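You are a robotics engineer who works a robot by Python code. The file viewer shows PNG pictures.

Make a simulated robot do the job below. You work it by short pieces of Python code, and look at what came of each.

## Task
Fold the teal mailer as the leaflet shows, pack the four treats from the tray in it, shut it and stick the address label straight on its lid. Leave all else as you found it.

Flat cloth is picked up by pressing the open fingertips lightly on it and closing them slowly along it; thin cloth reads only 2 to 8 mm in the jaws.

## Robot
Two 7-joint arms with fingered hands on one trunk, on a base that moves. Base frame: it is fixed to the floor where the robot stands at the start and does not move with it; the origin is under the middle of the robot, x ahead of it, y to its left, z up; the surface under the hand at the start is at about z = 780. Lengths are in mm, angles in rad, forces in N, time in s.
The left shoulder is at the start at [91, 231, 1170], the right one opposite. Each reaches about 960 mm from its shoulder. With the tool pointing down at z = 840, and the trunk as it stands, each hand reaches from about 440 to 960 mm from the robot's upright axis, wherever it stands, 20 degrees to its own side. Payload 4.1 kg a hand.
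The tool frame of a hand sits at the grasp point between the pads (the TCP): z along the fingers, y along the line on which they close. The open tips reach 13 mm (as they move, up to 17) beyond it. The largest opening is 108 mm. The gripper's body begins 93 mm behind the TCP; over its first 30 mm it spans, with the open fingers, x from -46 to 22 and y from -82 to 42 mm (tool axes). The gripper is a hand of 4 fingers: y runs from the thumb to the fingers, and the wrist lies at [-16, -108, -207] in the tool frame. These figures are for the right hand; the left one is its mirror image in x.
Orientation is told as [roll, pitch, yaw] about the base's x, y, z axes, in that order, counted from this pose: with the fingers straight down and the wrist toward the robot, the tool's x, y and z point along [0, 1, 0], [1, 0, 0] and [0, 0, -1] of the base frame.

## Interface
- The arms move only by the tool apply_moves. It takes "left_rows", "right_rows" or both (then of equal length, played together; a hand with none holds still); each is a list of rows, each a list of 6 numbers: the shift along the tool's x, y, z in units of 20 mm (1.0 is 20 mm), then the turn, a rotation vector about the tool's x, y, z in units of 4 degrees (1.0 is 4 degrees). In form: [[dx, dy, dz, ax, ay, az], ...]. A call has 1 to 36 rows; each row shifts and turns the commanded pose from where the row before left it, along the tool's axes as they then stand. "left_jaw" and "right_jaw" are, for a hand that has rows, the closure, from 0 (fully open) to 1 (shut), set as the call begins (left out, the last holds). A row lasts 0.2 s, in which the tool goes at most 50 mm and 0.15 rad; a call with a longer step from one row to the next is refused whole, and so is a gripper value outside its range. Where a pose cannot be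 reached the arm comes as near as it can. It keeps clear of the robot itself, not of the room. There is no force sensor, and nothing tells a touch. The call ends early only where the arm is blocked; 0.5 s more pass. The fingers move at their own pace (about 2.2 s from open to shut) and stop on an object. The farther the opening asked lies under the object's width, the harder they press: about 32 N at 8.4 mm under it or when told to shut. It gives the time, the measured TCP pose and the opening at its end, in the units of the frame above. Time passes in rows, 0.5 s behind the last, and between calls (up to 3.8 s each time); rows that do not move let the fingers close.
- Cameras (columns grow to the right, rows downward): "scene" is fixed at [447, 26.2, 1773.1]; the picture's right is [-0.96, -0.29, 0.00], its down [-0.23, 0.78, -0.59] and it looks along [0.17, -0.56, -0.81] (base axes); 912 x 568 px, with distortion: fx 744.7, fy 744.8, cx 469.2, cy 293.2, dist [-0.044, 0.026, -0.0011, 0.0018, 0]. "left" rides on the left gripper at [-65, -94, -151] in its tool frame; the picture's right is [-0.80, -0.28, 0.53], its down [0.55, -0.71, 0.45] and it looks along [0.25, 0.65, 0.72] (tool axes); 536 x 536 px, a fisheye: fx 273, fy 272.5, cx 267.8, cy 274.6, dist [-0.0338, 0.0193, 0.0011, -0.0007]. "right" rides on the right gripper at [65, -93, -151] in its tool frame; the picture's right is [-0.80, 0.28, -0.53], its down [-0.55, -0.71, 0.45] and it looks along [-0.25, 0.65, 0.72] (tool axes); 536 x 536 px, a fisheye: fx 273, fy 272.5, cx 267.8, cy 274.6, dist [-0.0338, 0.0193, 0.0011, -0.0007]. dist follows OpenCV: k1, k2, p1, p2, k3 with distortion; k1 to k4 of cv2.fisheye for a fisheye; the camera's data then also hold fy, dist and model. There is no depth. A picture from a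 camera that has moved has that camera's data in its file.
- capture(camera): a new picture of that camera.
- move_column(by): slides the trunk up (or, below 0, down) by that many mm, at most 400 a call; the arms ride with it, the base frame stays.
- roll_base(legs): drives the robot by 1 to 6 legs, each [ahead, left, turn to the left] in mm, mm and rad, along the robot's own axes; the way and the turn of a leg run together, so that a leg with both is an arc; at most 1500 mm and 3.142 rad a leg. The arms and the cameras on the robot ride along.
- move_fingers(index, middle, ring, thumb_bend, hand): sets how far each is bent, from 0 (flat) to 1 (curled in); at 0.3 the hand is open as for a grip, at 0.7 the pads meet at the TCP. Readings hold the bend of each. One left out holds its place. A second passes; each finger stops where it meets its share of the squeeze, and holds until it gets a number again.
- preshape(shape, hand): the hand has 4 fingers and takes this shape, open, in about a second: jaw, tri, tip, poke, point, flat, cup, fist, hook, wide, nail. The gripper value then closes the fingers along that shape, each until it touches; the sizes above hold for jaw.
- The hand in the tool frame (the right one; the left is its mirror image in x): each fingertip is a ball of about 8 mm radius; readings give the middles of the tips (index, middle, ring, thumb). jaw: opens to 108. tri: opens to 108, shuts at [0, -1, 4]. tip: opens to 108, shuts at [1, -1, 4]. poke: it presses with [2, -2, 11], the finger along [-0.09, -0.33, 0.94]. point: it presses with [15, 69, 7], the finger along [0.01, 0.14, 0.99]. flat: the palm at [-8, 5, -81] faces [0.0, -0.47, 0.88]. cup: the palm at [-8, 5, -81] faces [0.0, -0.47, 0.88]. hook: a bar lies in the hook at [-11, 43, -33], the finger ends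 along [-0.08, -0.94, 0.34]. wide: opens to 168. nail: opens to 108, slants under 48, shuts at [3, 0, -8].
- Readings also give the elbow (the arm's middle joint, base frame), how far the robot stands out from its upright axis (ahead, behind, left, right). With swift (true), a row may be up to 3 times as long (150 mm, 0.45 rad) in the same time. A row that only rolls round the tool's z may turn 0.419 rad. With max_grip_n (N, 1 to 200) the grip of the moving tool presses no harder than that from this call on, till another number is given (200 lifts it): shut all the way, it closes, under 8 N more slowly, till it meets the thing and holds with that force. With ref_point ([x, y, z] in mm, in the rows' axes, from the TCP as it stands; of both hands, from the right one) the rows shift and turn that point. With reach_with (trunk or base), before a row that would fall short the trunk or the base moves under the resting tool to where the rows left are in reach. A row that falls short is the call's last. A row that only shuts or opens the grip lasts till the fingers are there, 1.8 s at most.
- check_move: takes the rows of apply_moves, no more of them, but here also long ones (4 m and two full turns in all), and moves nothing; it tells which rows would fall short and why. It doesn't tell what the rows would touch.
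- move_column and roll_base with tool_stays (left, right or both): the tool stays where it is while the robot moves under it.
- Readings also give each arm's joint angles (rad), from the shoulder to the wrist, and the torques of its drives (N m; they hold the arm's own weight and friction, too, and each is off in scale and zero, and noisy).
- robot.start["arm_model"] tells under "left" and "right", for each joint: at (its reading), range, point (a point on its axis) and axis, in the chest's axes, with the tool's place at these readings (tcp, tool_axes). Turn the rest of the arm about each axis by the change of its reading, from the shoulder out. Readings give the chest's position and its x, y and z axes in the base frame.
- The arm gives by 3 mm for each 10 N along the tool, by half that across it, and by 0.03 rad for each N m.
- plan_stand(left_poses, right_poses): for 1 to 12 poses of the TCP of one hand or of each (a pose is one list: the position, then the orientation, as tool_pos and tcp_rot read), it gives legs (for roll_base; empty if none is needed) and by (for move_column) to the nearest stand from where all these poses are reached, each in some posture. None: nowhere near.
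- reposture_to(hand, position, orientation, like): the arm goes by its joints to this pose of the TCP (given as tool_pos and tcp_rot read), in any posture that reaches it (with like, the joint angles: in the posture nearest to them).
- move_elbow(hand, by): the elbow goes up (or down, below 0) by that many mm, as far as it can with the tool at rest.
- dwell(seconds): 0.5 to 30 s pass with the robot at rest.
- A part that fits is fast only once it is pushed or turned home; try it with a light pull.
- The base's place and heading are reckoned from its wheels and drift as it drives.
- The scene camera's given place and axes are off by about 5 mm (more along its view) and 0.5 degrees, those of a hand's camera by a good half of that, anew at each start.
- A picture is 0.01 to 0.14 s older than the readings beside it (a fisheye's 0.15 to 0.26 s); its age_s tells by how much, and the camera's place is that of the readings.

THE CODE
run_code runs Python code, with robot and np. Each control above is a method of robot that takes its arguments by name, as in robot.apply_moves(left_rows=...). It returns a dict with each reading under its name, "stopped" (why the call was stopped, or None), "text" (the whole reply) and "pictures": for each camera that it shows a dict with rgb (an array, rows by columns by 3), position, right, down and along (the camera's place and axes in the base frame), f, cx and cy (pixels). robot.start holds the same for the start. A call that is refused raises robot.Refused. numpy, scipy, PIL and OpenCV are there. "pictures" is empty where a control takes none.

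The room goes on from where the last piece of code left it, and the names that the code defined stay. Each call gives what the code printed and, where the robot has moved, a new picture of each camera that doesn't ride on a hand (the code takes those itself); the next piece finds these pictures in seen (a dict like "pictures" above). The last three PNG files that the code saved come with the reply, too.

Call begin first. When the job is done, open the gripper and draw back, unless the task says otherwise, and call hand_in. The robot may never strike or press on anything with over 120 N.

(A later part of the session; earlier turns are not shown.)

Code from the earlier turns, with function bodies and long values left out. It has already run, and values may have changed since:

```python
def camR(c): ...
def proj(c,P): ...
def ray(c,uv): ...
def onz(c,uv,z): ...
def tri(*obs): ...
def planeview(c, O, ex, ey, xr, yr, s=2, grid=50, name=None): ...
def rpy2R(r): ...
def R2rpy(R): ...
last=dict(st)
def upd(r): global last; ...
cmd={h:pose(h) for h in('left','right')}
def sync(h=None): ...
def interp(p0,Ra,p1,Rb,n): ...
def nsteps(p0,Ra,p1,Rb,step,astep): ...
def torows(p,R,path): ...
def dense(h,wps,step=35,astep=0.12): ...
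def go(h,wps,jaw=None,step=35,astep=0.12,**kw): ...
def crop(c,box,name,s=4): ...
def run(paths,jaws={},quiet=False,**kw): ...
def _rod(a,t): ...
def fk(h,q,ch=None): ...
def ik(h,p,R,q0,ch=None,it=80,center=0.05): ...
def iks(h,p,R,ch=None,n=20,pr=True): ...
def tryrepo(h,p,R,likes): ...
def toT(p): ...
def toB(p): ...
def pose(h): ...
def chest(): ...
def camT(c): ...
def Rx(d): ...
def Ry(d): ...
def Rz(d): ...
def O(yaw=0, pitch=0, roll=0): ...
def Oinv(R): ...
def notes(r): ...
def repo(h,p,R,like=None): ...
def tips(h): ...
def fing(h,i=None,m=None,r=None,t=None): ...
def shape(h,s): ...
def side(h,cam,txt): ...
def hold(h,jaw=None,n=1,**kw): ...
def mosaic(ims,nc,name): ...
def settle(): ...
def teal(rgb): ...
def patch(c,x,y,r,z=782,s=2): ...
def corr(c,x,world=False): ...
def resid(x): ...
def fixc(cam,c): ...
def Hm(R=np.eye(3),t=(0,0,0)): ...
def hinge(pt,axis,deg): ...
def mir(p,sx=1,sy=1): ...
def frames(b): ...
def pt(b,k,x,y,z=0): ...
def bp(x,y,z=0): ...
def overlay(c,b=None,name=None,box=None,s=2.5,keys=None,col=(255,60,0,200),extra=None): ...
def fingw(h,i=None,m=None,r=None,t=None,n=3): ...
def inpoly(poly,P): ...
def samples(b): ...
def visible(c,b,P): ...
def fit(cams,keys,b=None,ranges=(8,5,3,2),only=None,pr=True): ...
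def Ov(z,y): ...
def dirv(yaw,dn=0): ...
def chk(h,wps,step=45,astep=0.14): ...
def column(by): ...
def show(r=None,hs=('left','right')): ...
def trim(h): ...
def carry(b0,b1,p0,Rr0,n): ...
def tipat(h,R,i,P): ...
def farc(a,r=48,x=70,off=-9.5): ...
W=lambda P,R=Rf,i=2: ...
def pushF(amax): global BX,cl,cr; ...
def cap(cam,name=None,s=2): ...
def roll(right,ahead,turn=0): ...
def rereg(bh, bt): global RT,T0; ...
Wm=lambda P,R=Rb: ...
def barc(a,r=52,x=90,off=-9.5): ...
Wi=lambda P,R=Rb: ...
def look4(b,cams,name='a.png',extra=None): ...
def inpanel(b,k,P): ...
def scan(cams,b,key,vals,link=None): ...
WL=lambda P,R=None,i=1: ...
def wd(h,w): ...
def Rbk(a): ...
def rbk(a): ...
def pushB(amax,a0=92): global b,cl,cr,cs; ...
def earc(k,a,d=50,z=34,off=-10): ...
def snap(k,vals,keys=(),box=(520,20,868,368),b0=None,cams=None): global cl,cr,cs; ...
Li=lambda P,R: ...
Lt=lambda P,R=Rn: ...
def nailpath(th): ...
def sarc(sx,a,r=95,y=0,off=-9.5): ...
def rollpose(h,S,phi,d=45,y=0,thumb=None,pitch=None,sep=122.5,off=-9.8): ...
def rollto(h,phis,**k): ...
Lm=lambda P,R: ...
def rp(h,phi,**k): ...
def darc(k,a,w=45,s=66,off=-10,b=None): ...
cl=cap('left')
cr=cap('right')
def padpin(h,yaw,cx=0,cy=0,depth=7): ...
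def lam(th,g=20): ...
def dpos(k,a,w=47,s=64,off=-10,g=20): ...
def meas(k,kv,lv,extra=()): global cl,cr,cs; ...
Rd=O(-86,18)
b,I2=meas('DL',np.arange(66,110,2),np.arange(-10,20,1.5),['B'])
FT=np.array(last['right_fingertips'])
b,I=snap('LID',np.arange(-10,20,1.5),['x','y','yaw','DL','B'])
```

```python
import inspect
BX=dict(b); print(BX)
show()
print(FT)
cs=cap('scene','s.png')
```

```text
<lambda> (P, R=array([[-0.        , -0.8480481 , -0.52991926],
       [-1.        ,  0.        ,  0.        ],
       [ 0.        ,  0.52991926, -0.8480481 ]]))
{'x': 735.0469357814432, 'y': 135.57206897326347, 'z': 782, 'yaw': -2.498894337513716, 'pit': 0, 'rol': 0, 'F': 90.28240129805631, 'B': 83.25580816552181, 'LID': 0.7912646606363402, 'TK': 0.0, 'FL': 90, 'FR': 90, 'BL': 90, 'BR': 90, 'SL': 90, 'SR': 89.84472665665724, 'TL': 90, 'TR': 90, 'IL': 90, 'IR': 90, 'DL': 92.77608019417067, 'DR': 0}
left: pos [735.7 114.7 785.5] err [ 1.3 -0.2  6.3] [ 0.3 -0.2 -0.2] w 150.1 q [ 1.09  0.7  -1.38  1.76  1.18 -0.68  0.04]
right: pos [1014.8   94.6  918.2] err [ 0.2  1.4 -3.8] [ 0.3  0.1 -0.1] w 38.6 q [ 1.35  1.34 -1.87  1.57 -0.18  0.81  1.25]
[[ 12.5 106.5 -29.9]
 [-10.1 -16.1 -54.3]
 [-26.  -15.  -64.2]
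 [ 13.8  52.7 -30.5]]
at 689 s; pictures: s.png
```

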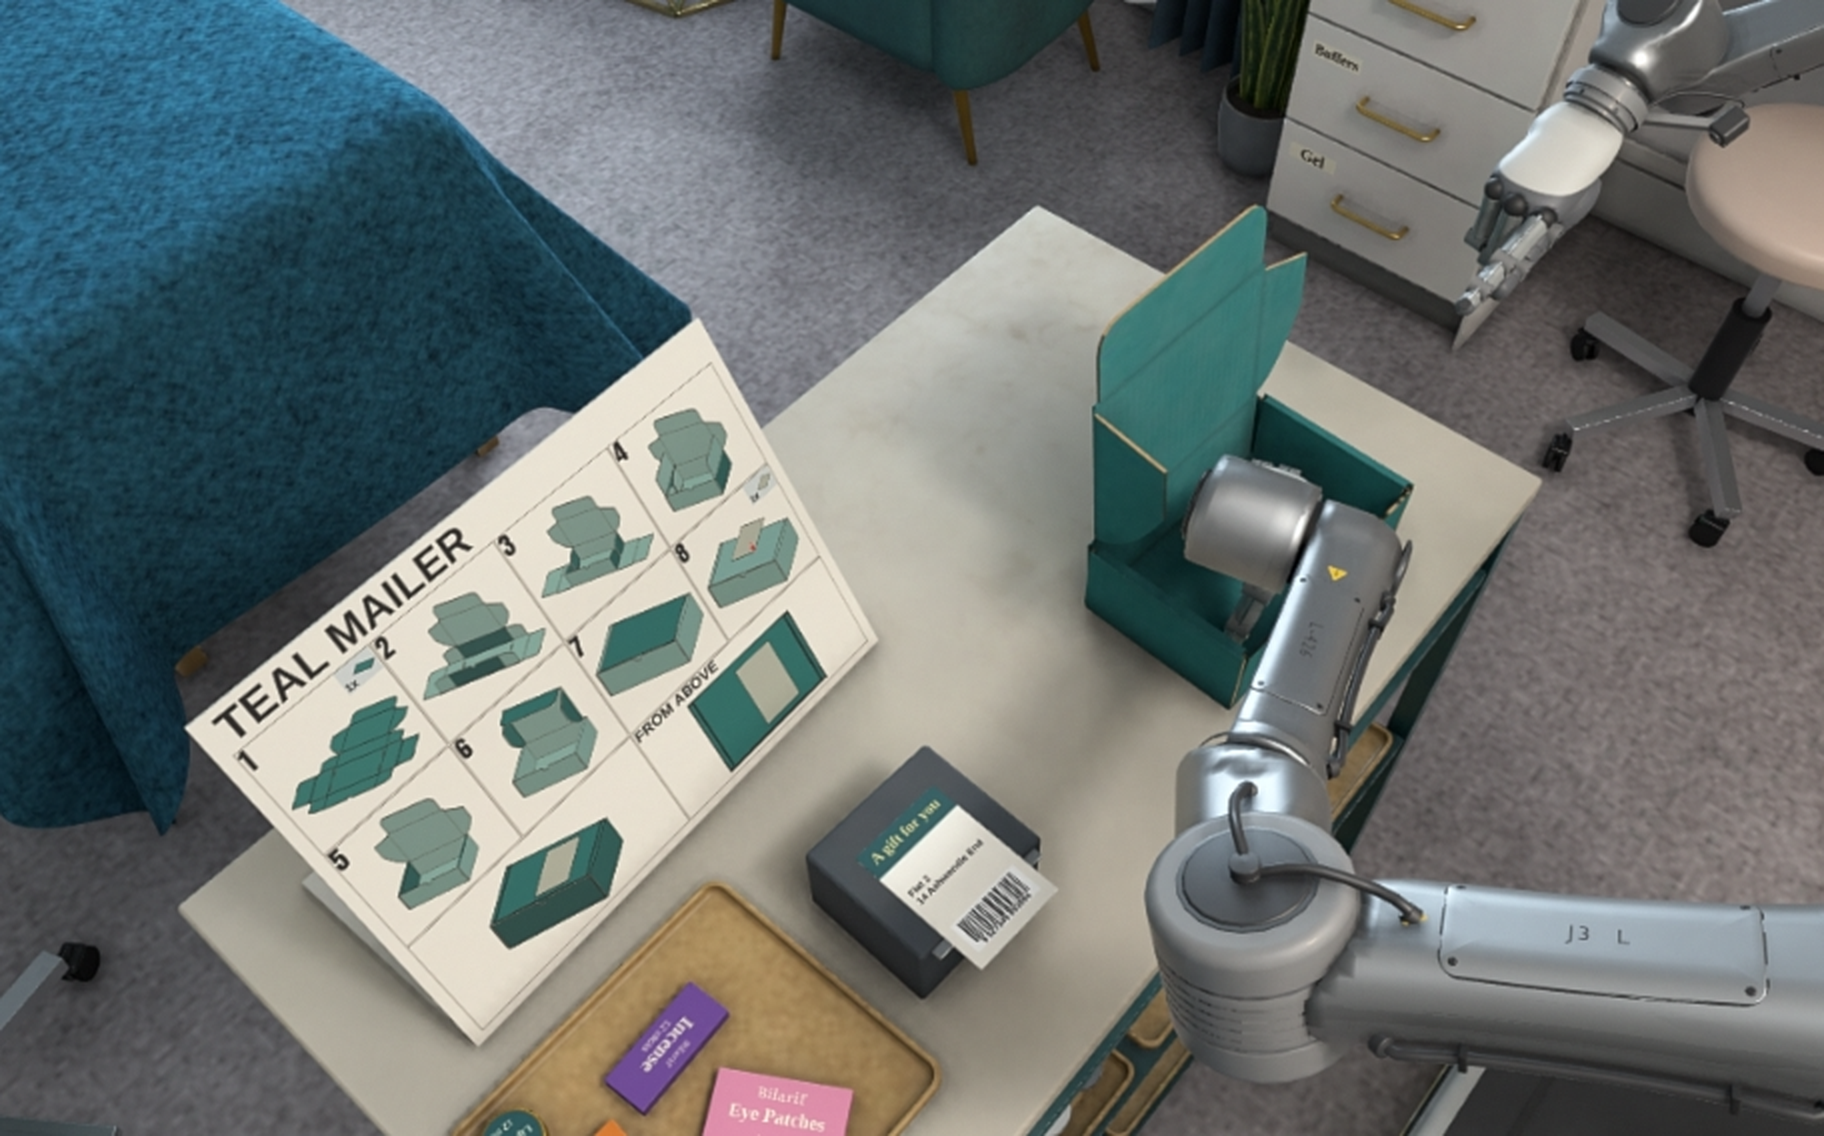

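```python
Rd=O(82,18)
def tob(P,b=None): 
    b=b or BX
    c,s=np.cos(np.radians(b['yaw'])),np.sin(np.radians(b['yaw']))
    d=np.array(P)-np.array([b['x'],b['y'],b['z']])
    return np.array([c*d[0]+s*d[1],-s*d[0]+c*d[1],d[2]])
print('start',tob(darc('DR',0,w=48,s=64,off=-20)))
for a in [0,20,40,60,90,110,121]:
    print(a,tob(dpos('DR',a,w=47,g=15)).round(1),tob(darc('DR',a,w=47,s=64,off=-10)).round(1), tob(dpos('DL',a,w=47,g=15)).round(1))
print(tob(tips('right')[0]))
W=[Wi(bp(205,0,170),Rd),Wi(bp(200,102,138),Rd),Wi(darc('DR',0,w=48,s=64,off=-20),Rd)]
W2=[Wi(dpos('DR',a,w=49,g=15),Rd) for a in range(0,41,10)]+[Wi(dpos('DR',a,w=46,g=15),Rd) for a in range(50,91,10)]+[Wi(dpos('DR',a,w=45,g=8),Rd) for a in (100,110,121)]
print(chk('right',W+W2))
for w in W+W2[::3]: print(w[0].round(), wd('right',w))
```

```text
start [150.5        105.94988874 132.78451126]
0 [149.5  96.  133.8] [149.5  96.  133.8] [-149.5   96.   133.8]
20 [150.1  71.5 135.1] [150.1  79.4 135.6] [-150.1   71.5  135.1]
40 [144.9  50.8 132.7] [144.9  63.6 137.2] [-144.9   50.8  132.7]
60 [134.7  42.  134.2] [134.7  50.5 138.6] [-134.7   42.   134.2]
90 [112.5  39.3 139.7] [112.5  39.3 139.7] [-112.5   39.3  139.7]
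110 [ 95.8  45.  143.2] [ 95.8  38.7 139.8] [-95.8  45.  143.2]
121 [ 86.9  50.4 144.1] [ 86.9  40.9 139.6] [-86.9  50.4 144.1]
[185.74845896 -35.58184986 192.87670192]
Traceback (most recent call last):
  File "code91", line 12, in <module>
    W2=[Wi(dpos('DR',a,w=49,g=15),Rd) for a in range(0,41,10)]+[Wi(dpos('DR',a,w=46,g=15),Rd) for a in range(50,91,10)]+[Wi(dpos('DR',a,w=45,g=8),Rd) for a in (100,110,121)]
        ~~^^^^^^^^^^^^^^^^^^^^^^^^^^^
  File "code41", line 3, in <lambda>
    Wi=lambda P,R=Rb: W(P,R,0)
                      ~^^^^^^^
TypeError: 'list' object is not callable
at 689 s; pictures: none, as the robot has not moved
```

```python
WA=W
def W(P,R,i): return (np.array(P,float)-R@FT[i],R)
print(W(bp(205,0,170),Rd,0)[0],WA[0][0])
W2=[Wi(dpos('DR',a,w=49,g=15),Rd) for a in range(0,41,10)]+[Wi(dpos('DR',a,w=46,g=15),Rd) for a in range(50,91,10)]+[Wi(dpos('DR',a,w=45,g=8),Rd) for a in (100,110,121)]
print(chk('right',WA+W2))
for w in WA+W2[::3]: print(w[0].round(), wd('right',w))
```

```text
[1032.7437644   126.20180445  890.65310026] [1032.7437644   126.20180445  890.65310026]
20 every row is in reach
right fingertips at the last pose, as now bent (base frame): [[423.0, -842.0, 922.0], [380.0, -955.0, 917.0], [392.0, -968.0, 921.0], [395.0, -886.0, 905.0]]
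{'stopped': None, 'text': 'every row is in reach\nright fingertips at the last pose, as now bent (base frame): [[423.0, -842.0, 922.0], [380.0, -955.0, 917.0], [392.0, -968.0, 921.0], [395.0, -886.0, 905.0]]', 'every row is in reach': '', 'right fingertips at the last pose, as now bent (base frame)': [[423.0, -842.0, 922.0], [380.0, -955.0, 917.0], [392.0, -968.0, 921.0], [395.0, -886.0, 905.0]], 'pictures': {}}
[1033.  126.  891.] 591
[1032.  228.  859.] 691
[983. 234. 853.] 683
[983. 224. 854.] 674
[980. 188. 855.] 639
[964. 172. 855.] 620
[942. 171. 860.] 612
[918. 179. 863.] 614
at 689 s; pictures: scene
```

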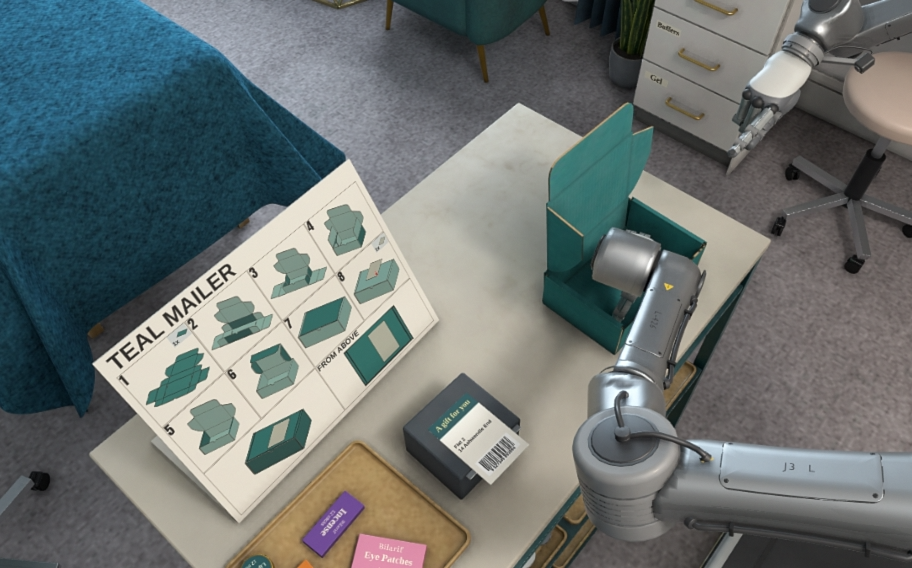

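```python
go('right',WA,step=30); trim('right')
print(tob(tips('right')[0]))
b,ims=snap('DR',[0,5],[])
```

```text
right: pos [984.5 234.2 849.8] err [ 1.6 -0.2 -3.6] [ 0.1 -0.1 -0.4] w 38.6 q [ 1.24  0.88 -1.84  0.86 -0.    1.05  1.18]
[150.34954245 105.45186828 131.81630835]
{'DR': -1.1} n 1159 med 0.75
at 692 s; pictures: scene
```

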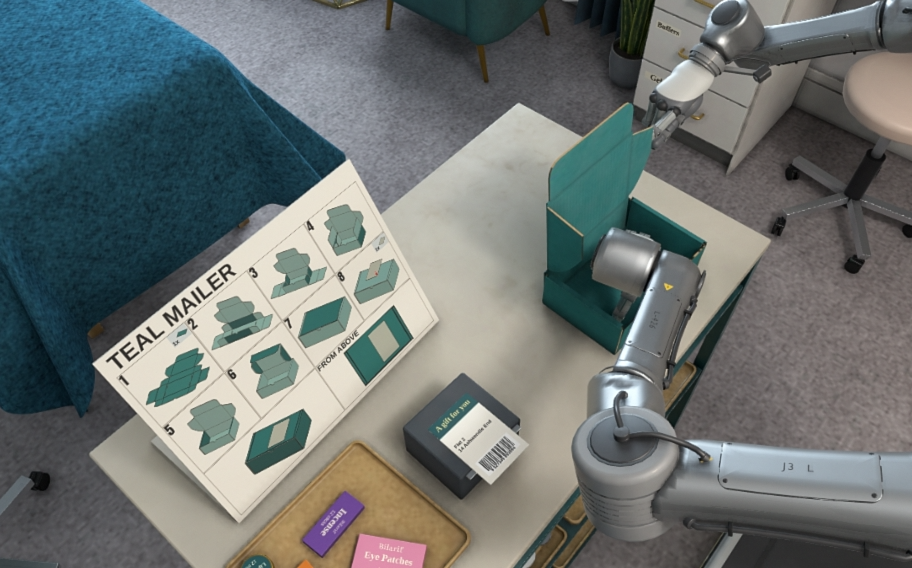

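```python
go('right',[Wi(dpos('DR',a,w=49,g=15),Rd) for a in range(0,41,10)],step=8)
print(tob(tips('right')[0]))
r=meas('DR',range(0,70,5),range(-5,30,3),['B'])
```

```text
right: pos [975.  178.2 853.6] err [-1.4 -0.1  0.3] [-0.3  0.2 -0.3] w 33.7 q [ 1.24  1.05 -1.82  1.21 -0.04  0.87  1.18]
[148.06096987  49.58328805 126.24226678]
{'DR': 23.3, 'LID': 9.3, 'x': 734.5, 'y': 135.7, 'yaw': -2.4, 'B': 89.4} n 1107 med 0.62
tip in flap [150.3 199.6  -8.3]
at 696 s; pictures: scene
```

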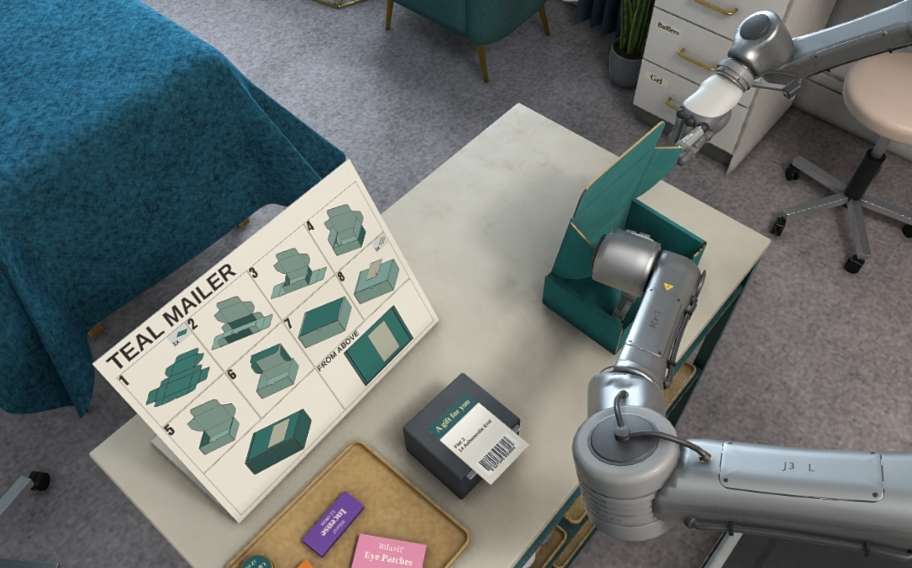

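```python
BX['B']=89.5; BX['LID']=0.5
for a in [20,30,40,50,60,70,90]: print(a,tob(dpos('DR',a,w=48,g=15)).round(1))
go('right',[Wi(dpos('DR',a,w=48,g=15),Rd) for a in range(30,61,10)],step=8)
print(tob(tips('right')[0]))
r=meas('DR',range(20,90,5),range(-5,30,3),['B'])
```

```text
20 [151.   56.8 134.4]
30 [149.1  45.7 132.2]
40 [145.7  36.1 129.8]
50 [141.   31.  129.7]
60 [135.2  27.  130.4]
70 [128.3  24.4 131.7]
90 [112.5  23.6 135.7]
right: pos [963.7 155.7 851.2] err [-0.4 -0.5  0.2] [-0.2  0.4 -0.1] w 33.5 q [ 1.22  1.09 -1.8   1.33 -0.07  0.79  1.18]
[138.81268739  29.06968833 123.98989417]
{'DR': 63.1, 'LID': 4.2, 'x': 735.6, 'y': 135.6, 'yaw': -2.3, 'B': 89.2} n 1122 med 0.65
tip in flap [150.1 193.  -18.4]
at 699 s; pictures: scene
```

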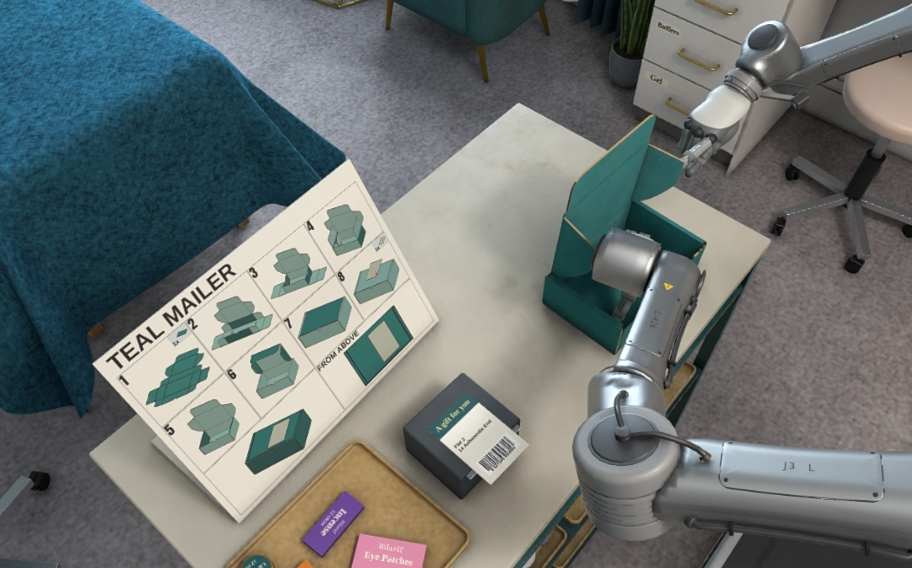

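```python
print(type(r))
b=r[0] if isinstance(r,tuple) else r
look4(b,[cs,cr,cl])
print(tips('right'))
```

```text
<class 'tuple'>
[[877.32285442 164.80729985 901.89404352]
 [990.47205036 162.02571942 909.23517878]
 [996.77055096 178.64131538 913.85263057]
 [921.08110119 147.78473039 897.92189438]]
at 699 s; pictures: a.png
```

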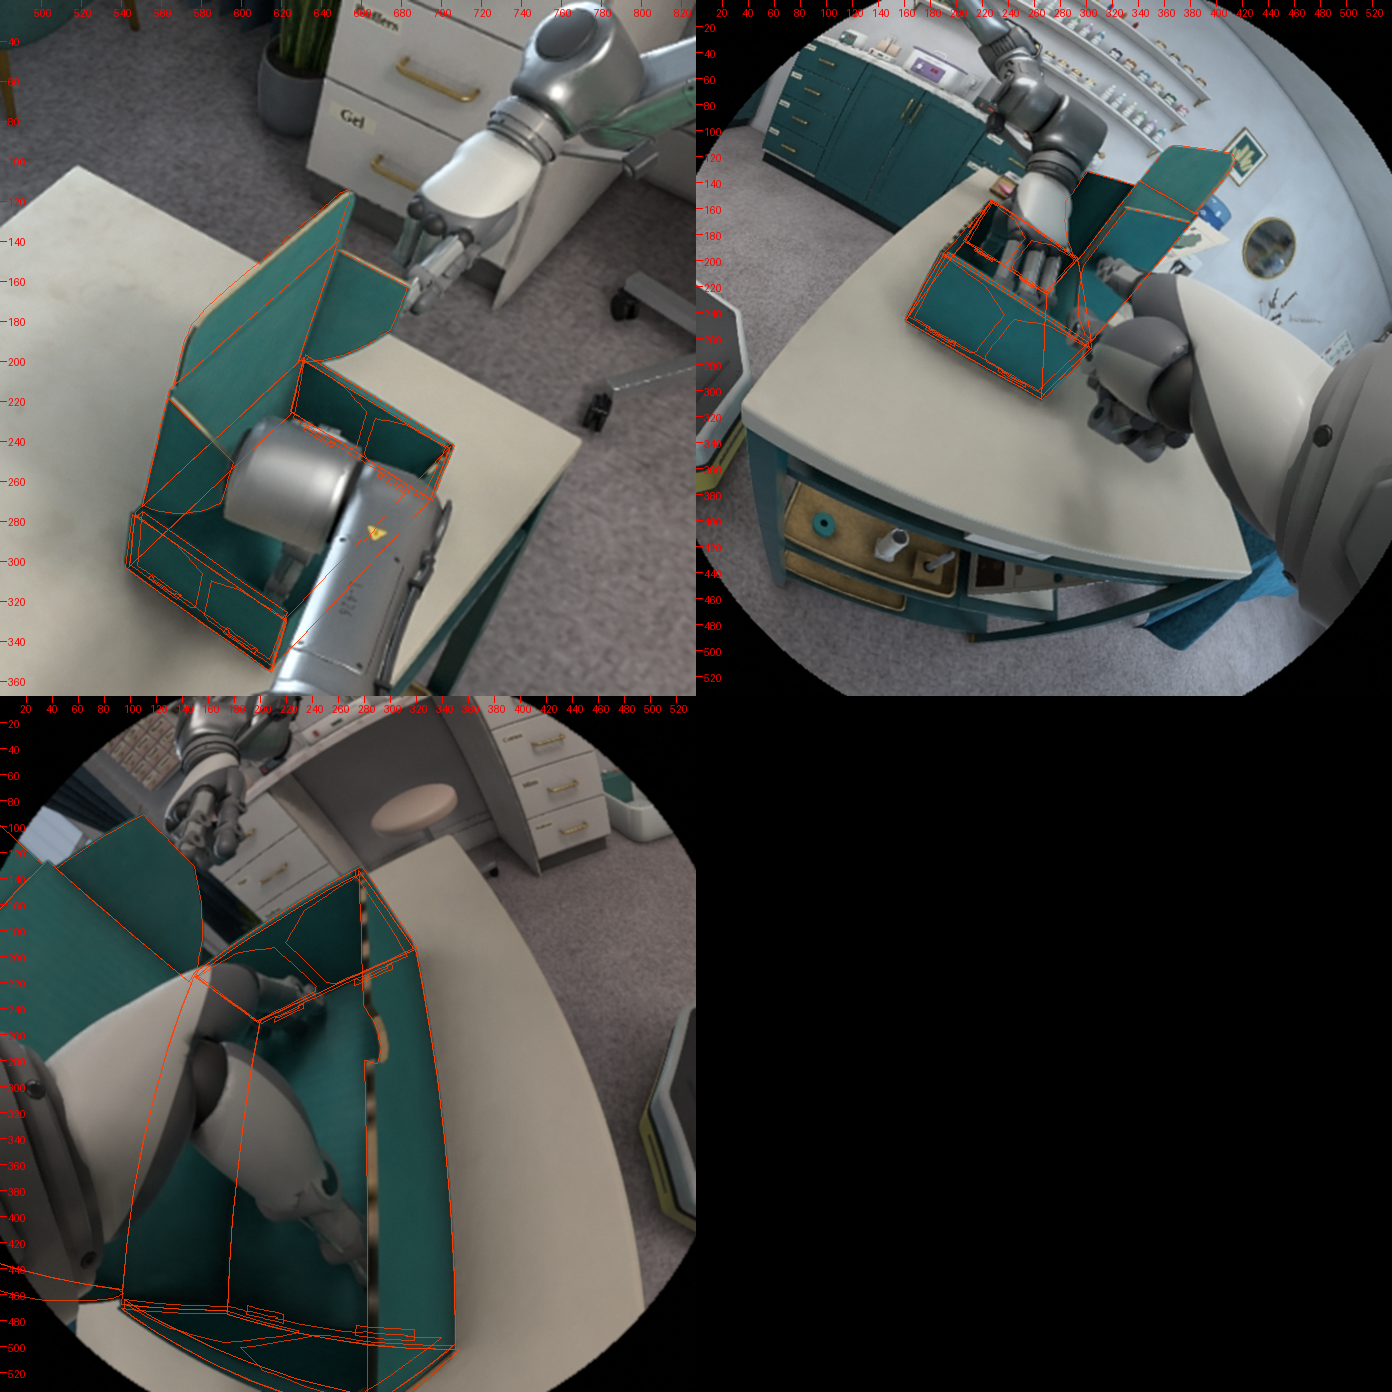

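```python
go('right',[Wi(dpos('DR',a,w=46,g=15),Rd) for a in (70,80,90)]+[Wi(dpos('DR',a,w=45,g=8),Rd) for a in (100,110)],step=8)
print(tob(tips('right')[0]))
r=meas('DR',range(80,135,5),range(-10,20,3),['B'])
```

```text
right: pos [924.9 159.3 859.6] err [-0.7 -0.6  1.1] [-0.1  0.4  0.3] w 39.6 q [ 1.25  1.04 -1.8   1.36 -0.08  0.73  1.23]
[ 95.27313661  25.14556516 141.86350966]
{'DR': 108.8, 'LID': 1.2, 'x': 734.8, 'y': 135.7, 'yaw': -2.4, 'B': 89.2} n 1048 med 0.69
tip in flap [144.6 200.5 -11.9]
at 702 s; pictures: scene
```

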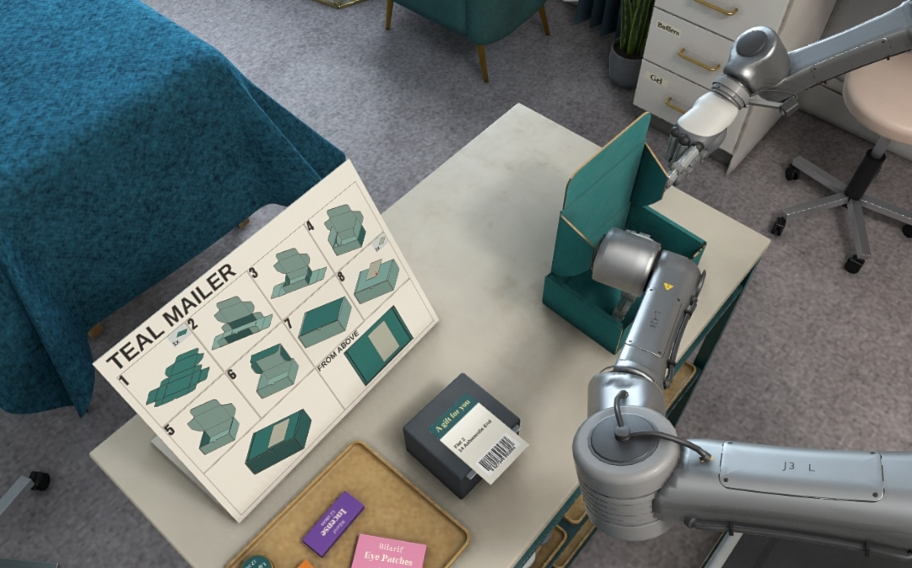

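```python
go('right',[Wi(dpos('DR',a,w=45,g=8),Rd) for a in (117,124)],step=8)
r=meas('DR',range(100,140,5),range(-10,20,3),['B'])
```

```text
right: pos [915.1 164.3 860.4] err [ 0.1 -0.9  0.9] [0.  0.5 0.5] w 38.7 q [ 1.26  1.02 -1.8   1.34 -0.08  0.72  1.24]
{'DR': 120.2, 'LID': -2.7, 'x': 734.8, 'y': 135.8, 'yaw': -2.2, 'B': 84.2} n 1132 med 0.73
tip in flap [156.1 209.9 -11.6]
at 704 s; pictures: scene
```

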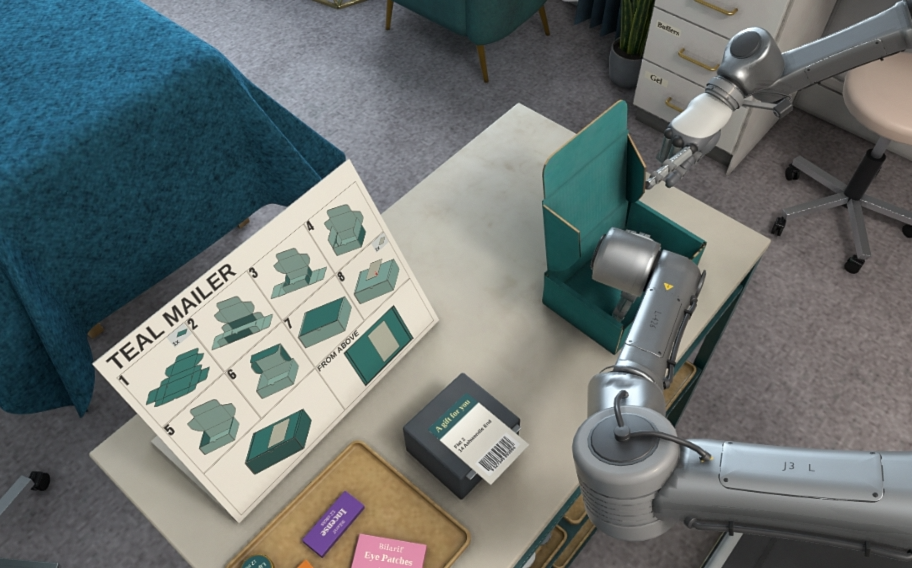

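```python
p,R=cmd['right']
go('right',[(p+np.array([-3.5,4,0]),R)],step=5)
r=meas('DR',range(100,140,5),range(-10,20,3),['B'])
```

```text
right: pos [910.5 167.1 860.2] err [-1.  -2.1  0.7] [0.  0.2 0.5] w 37.7 q [ 1.27  1.01 -1.8   1.34 -0.08  0.72  1.25]
{'DR': 105.7, 'LID': -3.3, 'x': 734.8, 'y': 136.7, 'yaw': -2.1, 'B': 83.4} n 1043 med 0.62
tip in flap [167.  191.   -3.4]
at 706 s; pictures: scene
```

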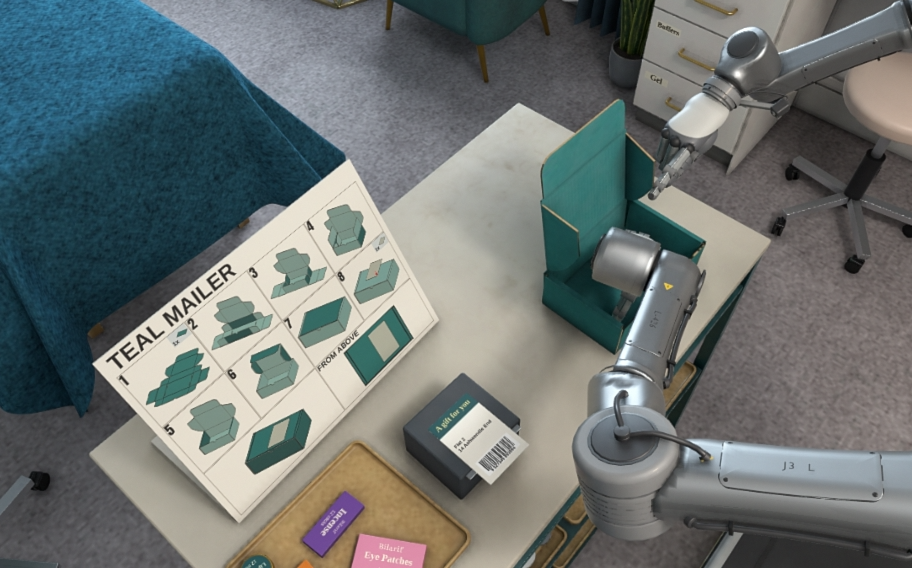

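```python
p,R=cmd['right']
go('right',[(p+np.array([12,-12,0]),R),(p+np.array([45,-20,0]),R),(p+np.array([80,-15,0]),R)],step=10)
r=meas('DR',range(60,120,5),range(-10,20,3),['B'])
look4(r[0],[cs,cr,cl])
```

```text
right: pos [991.7 152.6 857.8] err [ 0.2 -1.6 -1.7] [0.1 0.4 0.2] w 37.4 q [ 1.21  1.12 -1.8   1.3  -0.07  0.85  1.16]
{'DR': 78.7, 'LID': 0.6, 'x': 735.1, 'y': 135.8, 'yaw': -2.0, 'B': 82.2} n 1188 med 0.54
tip in flap [179.3 201.5 -45.5]
at 709 s; pictures: scene, a.png
```

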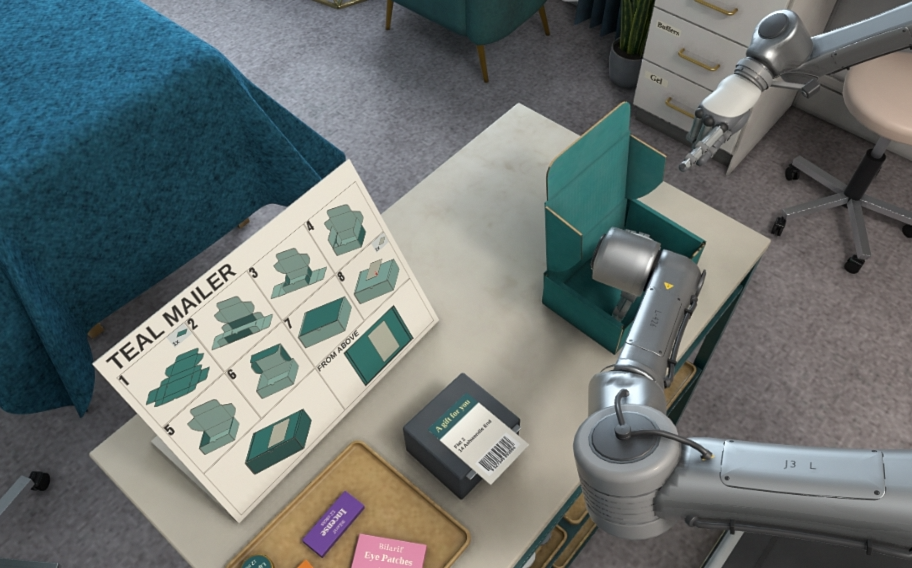

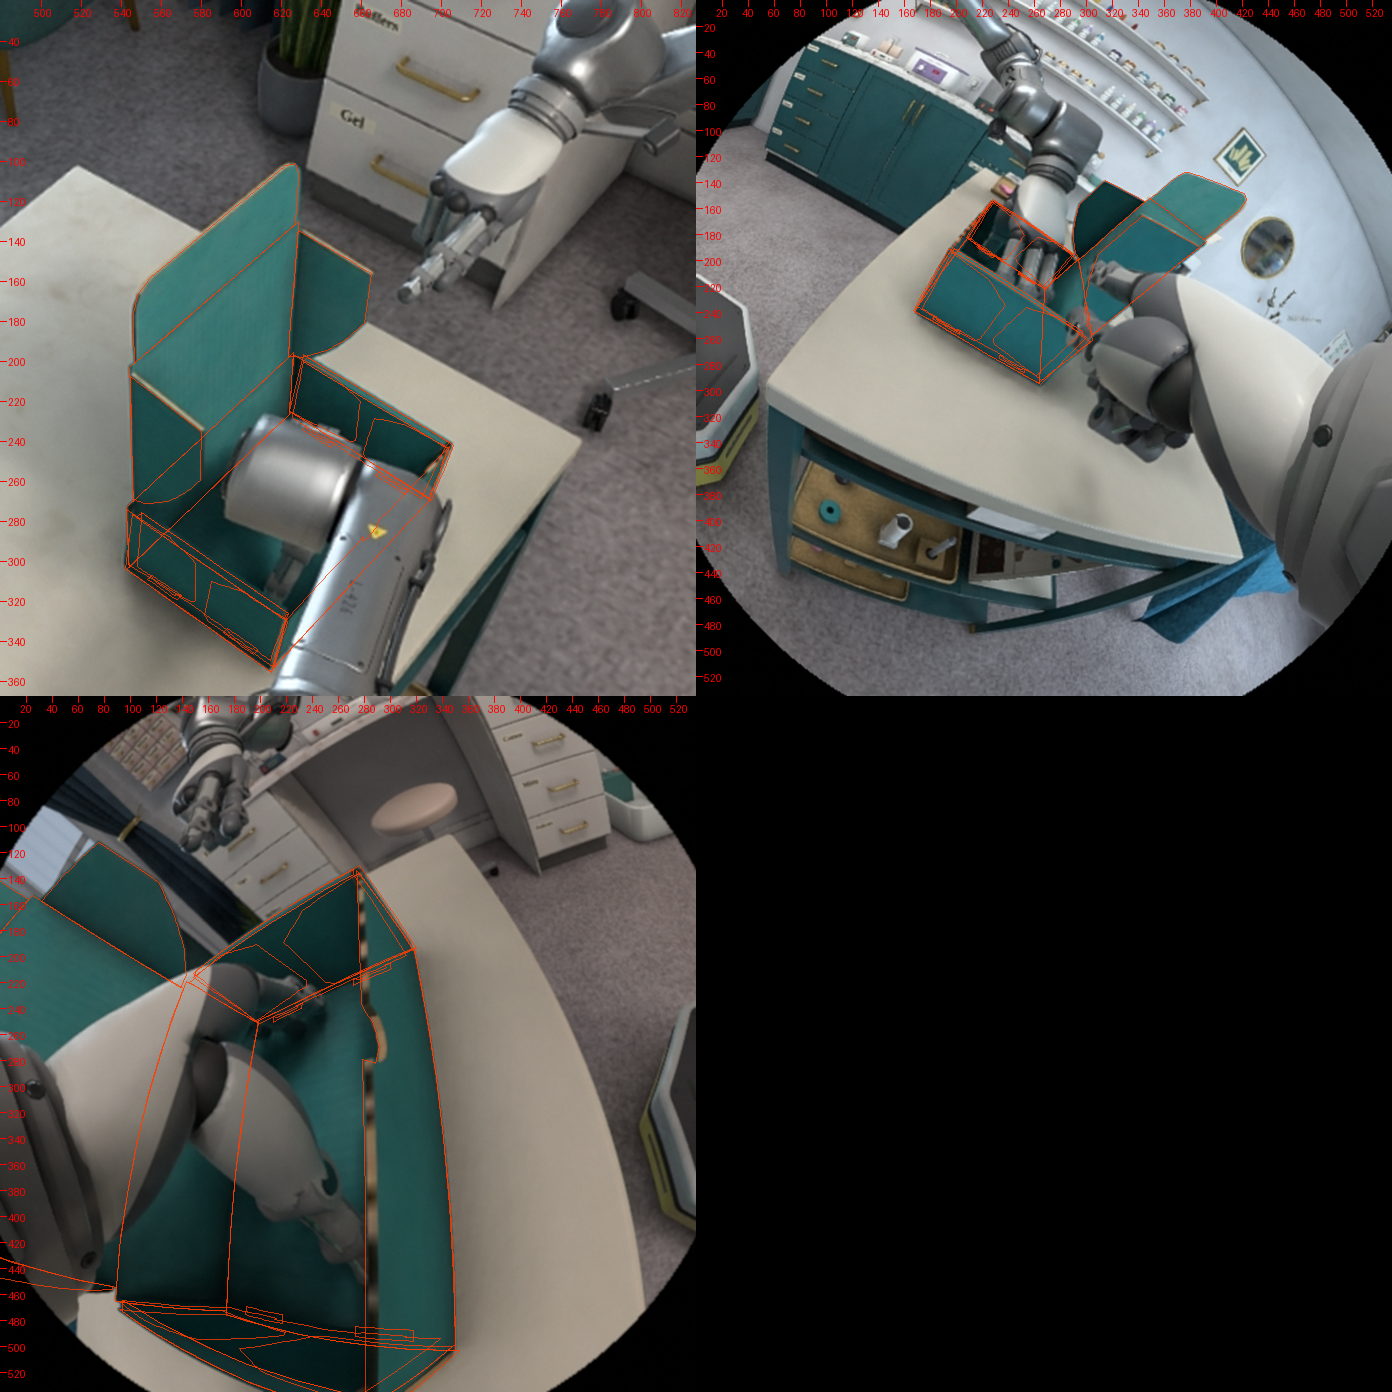

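```python
BX=dict(r[0]); print({k:round(BX[k],1) for k in ('x','y','yaw','B','LID','DR','DL')})
BX['LID']=-1
wps=[Wi(darc('DR',75,w=43,s=68,off=-22),Rd)]+[Wi(darc('DR',a,w=43,s=68,off=-10),Rd) for a in (80,90,100)]
BX['LID']=-3
wps+=[Wi(darc('DR',a,w=42,s=68,off=-10),Rd) for a in (110,120)]
go('right',wps,step=8)
r=meas('DR',range(100,140,5),range(-10,20,3),['B'])
```

```text
{'x': 735.1, 'y': 135.8, 'yaw': -2.0, 'B': 82.2, 'LID': 0.6, 'DR': 78.7, 'DL': 92.8}
right: pos [919.1 183.5 868. ] err [-0.9 -1.5  1.8] [0.1 0.5 0.2] w 41.0 q [ 1.27  0.99 -1.8   1.25 -0.07  0.78  1.25]
{'DR': 119.2, 'LID': -2.4, 'x': 735.0, 'y': 135.8, 'yaw': -1.9, 'B': 82.4} n 1181 med 0.51
tip in flap [145.4 205.4 -11.3]
at 714 s; pictures: scene
```

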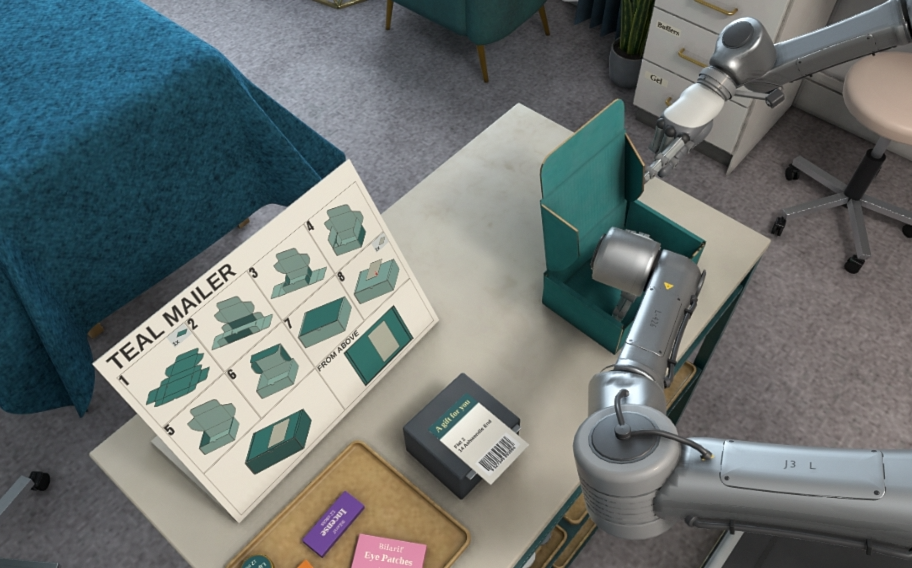

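```python
BX['LID']=-4
go('right',[Wi(darc('DR',a,w=41,s=68,off=-10),Rd) for a in (126,131)],step=5)
r=meas('DR',range(100,145,5),range(-12,10,3),['B'])
```

```text
right: pos [912.4 189.  866.9] err [-0.7 -1.4  1. ] [0.  0.3 0.4] w 42.7 q [ 1.28  0.97 -1.8   1.23 -0.07  0.79  1.25]
{'DR': 129.2, 'LID': -2.6, 'x': 735.3, 'y': 136.0, 'yaw': -2.0, 'B': 82.2} n 1208 med 0.55
tip in flap [152.8 219.7 -12.8]
at 715 s; pictures: scene
```

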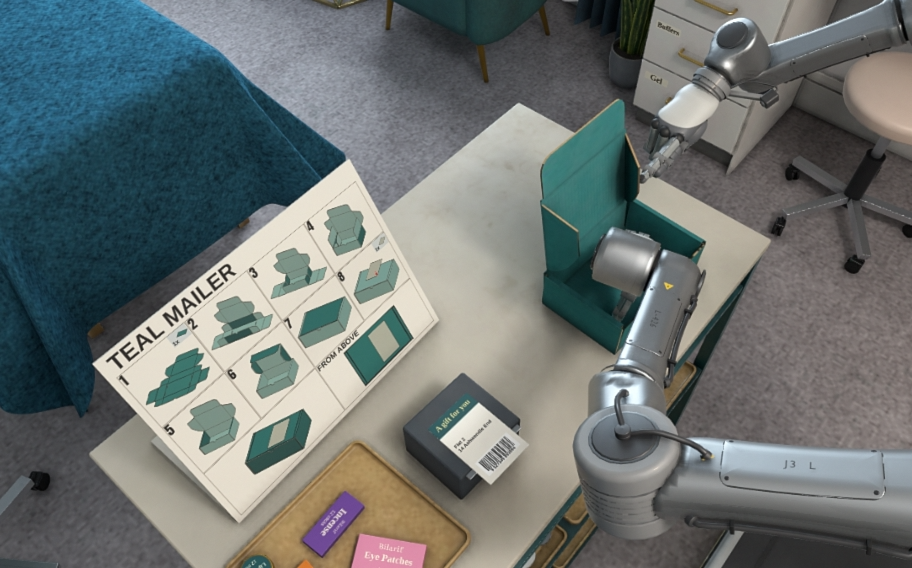

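```python
BX['LID']=-2
go('right',[Wi(darc('DR',a,w=42,s=68,off=-10),Rd) for a in (120,105,90)]+[Wi(darc('DR',85,w=44,s=68,off=-45),Rd)],step=10)
r=meas('DR',range(70,110,4),range(-6,10,3),['B'])
```

```text
right: pos [982.8 181.6 864.5] err [ 1.9 -1.5 -1. ] [0.  0.2 0.3] w 36.1 q [ 1.23  1.05 -1.8   1.18 -0.07  0.9   1.2 ]
{'DR': 94.0, 'LID': 0.9, 'x': 735.1, 'y': 135.9, 'yaw': -1.9, 'B': 82.2} n 1202 med 0.56
tip in flap [137.7 207.9 -54.1]
at 718 s; pictures: scene
```

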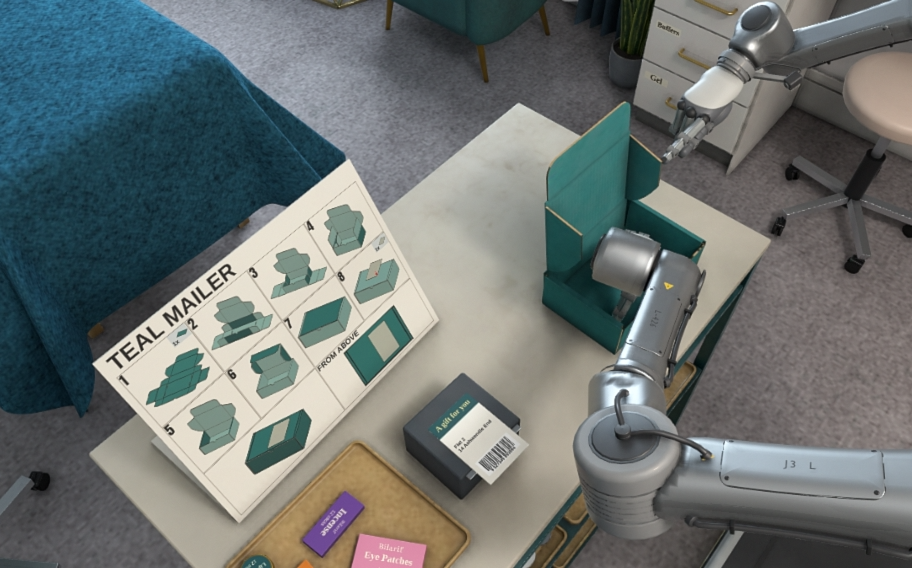

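```python
BX=dict(r[0])
from scipy.spatial.transform import Rotation as Rot_
def RX(a): return Rot_.from_euler('x',a,degrees=True).as_matrix()
def RY(a): return Rot_.from_euler('y',a,degrees=True).as_matrix()
def RZ(a): return Rot_.from_euler('z',a,degrees=True).as_matrix()
p,R=cmd['right']
go('right',[(p+np.array([40,-60,40]),R),(np.array([1010,40,1000.]),O(60,15))])
shape('right','jaw')
print(tob(pt(BX,'LID',0,71+71.5+139.6,0)), tob(pt(BX,'TK',0,71+71.5+139.6+65,0)), tob(pt(BX,'LID',0,71+71.5,0)))
print(O(0,20).round(2)); print((RX(20)@O(0,0)).round(2)); print((RY(25)@O(0,0)).round(2))
```

```text
right: pos [1012.3   40.5  999.2] err [ 2.3  0.5 -0.8] [ 0.3  0.4 -0.2] w 36.1 q [ 1.51  1.64 -1.94  2.02 -0.32  0.37  1.69]
[ -0.          97.49248937 209.4252047 ] [ -0.         105.30759462 273.95368004] [-0.         80.70804796 70.83789458]
[[-1.    0.    0.  ]
 [ 0.    0.94  0.34]
 [ 0.    0.34 -0.94]]
[[-1.    0.    0.  ]
 [ 0.    0.94  0.34]
 [ 0.    0.34 -0.94]]
[[-0.91  0.   -0.42]
 [ 0.    1.    0.  ]
 [ 0.42  0.   -0.91]]
at 721 s; pictures: scene
```

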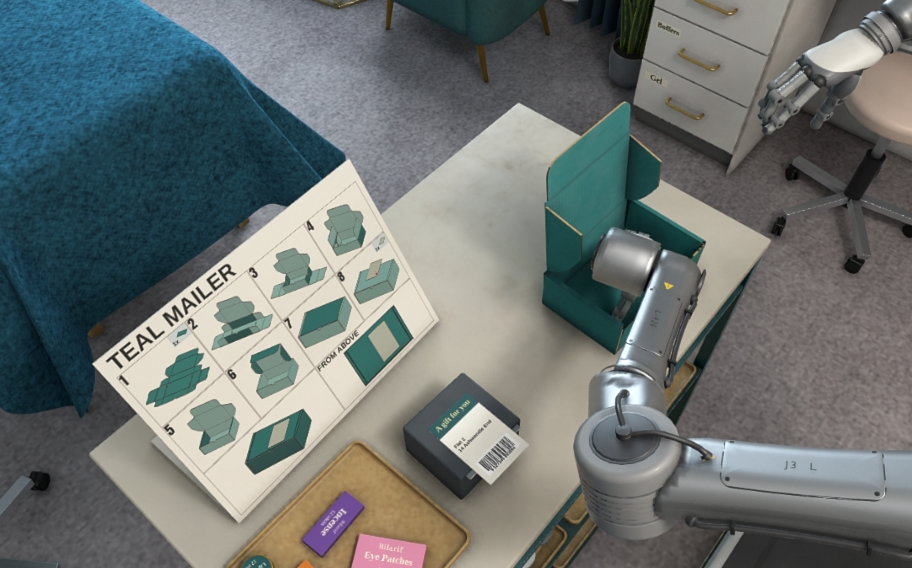

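```python
Cc=np.array([97.5,209.4]); lam=-6.9
def tkp(th,lead=0,s=48,x=35,back=0,tilt=22,C=None):
    C=Cc if C is None else C
    a=np.radians(th+lam)
    R=RZ(BX['yaw'])@RX(th+lam+lead)@RY(tilt)@O(0,0)
    P=bp(x,C[0]-s*np.sin(a),C[1]+s*np.cos(a))
    return (P-back*R[:,2],R)
wps=[(np.array([900,120,1120.]),O(10,20)),tkp(0,15,back=60),tkp(0,15)]+[tkp(t,15-t/9) for t in range(10,91,10)]
r_=chk('right',wps[:6])
for w in wps: print(w[0].round(),wd('right',w))
print(last['right_joints'] if 'right_joints' in last else [k for k in last])
```

```text
19 every row is in reach
right fingertips at the last pose, as now bent (base frame): [[525.0, -822.0, 1073.0], [515.0, -836.0, 1061.0], [511.0, -854.0, 1059.0], [433.0, -795.0, 1001.0]]
[ 900.  120. 1120.] 369
[ 796.  229. 1094.] 511
[ 774.  238. 1039.] 521
[ 773.  230. 1039.] 489
[ 773.  221. 1038.] 463
[ 773.  213. 1036.] 444
[ 773.  206. 1032.] 434
[ 772.  199. 1026.] 433
[ 772.  194. 1020.] 442
[ 772.  189. 1013.] 460
[ 772.  186. 1005.] 486
[772. 185. 997.] 517
['stopped', 'text', 'clock', 'left_tool_pos', 'left_tcp_rot', 'left_grip_width', 'left_shape', 'left_bend', 'left_fingertips', 'left_joint angles', 'left_joint torques', 'left_elbow', 'right_tool_pos', 'right_tcp_rot', 'right_grip_width', 'right_shape', 'right_bend', 'right_fingertips', 'right_joint angles', 'right_joint torques', 'right_elbow', 'trunk travel left (down, up)', 'robot x, y, heading', 'stands out', 'chest position', 'chest axes', 'pictures', 'arm_model', 'right hand out of reach, approached as far as the arm can', "right joints allow a turn about the tool's z of", 'left hand out of reach, approached as far as the arm can', "left joints allow a turn about the tool's z of"]
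at 721 s; pictures: scene
```

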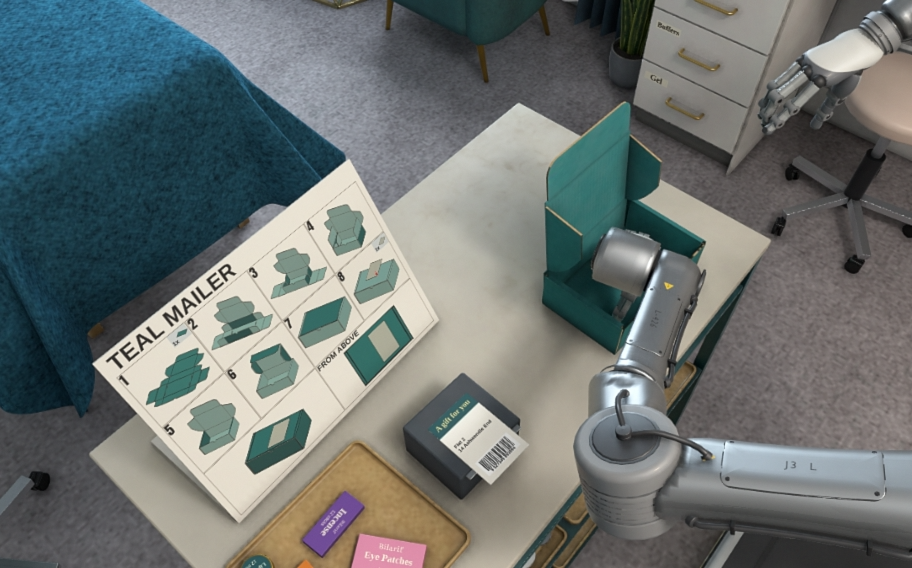

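```python
r_=chk('right',wps)
go('right',[(np.array([940,150,1110.]),O(25,15)),tkp(0,15,back=60)],jaw=0.5); trim('right')
print(last['right_grip_width'],last['right_elbow'])
b,ims=snap('TK',[0,5],['LID'])
look4(b,[cs,cr,cl],extra=None)
```

```text
31 every row is in reach
right fingertips at the last pose, as now bent (base frame): [[455.0, -789.0, 1061.0], [454.0, -807.0, 1052.0], [451.0, -825.0, 1054.0], [450.0, -802.0, 942.0]]
right: pos [ 797.9  226.  1098. ] err [ 2.  -3.3  3.9] [-0.1  0.2  0.4] w 53.7 q [ 1.93  0.98 -1.97  1.93  0.84 -0.63  2.02]
53.7 [35.7, -1021.3, 1370.5]
{'TK': 0.7, 'LID': 0.8} n 1188 med 0.5
at 726 s; pictures: scene, a.png
```

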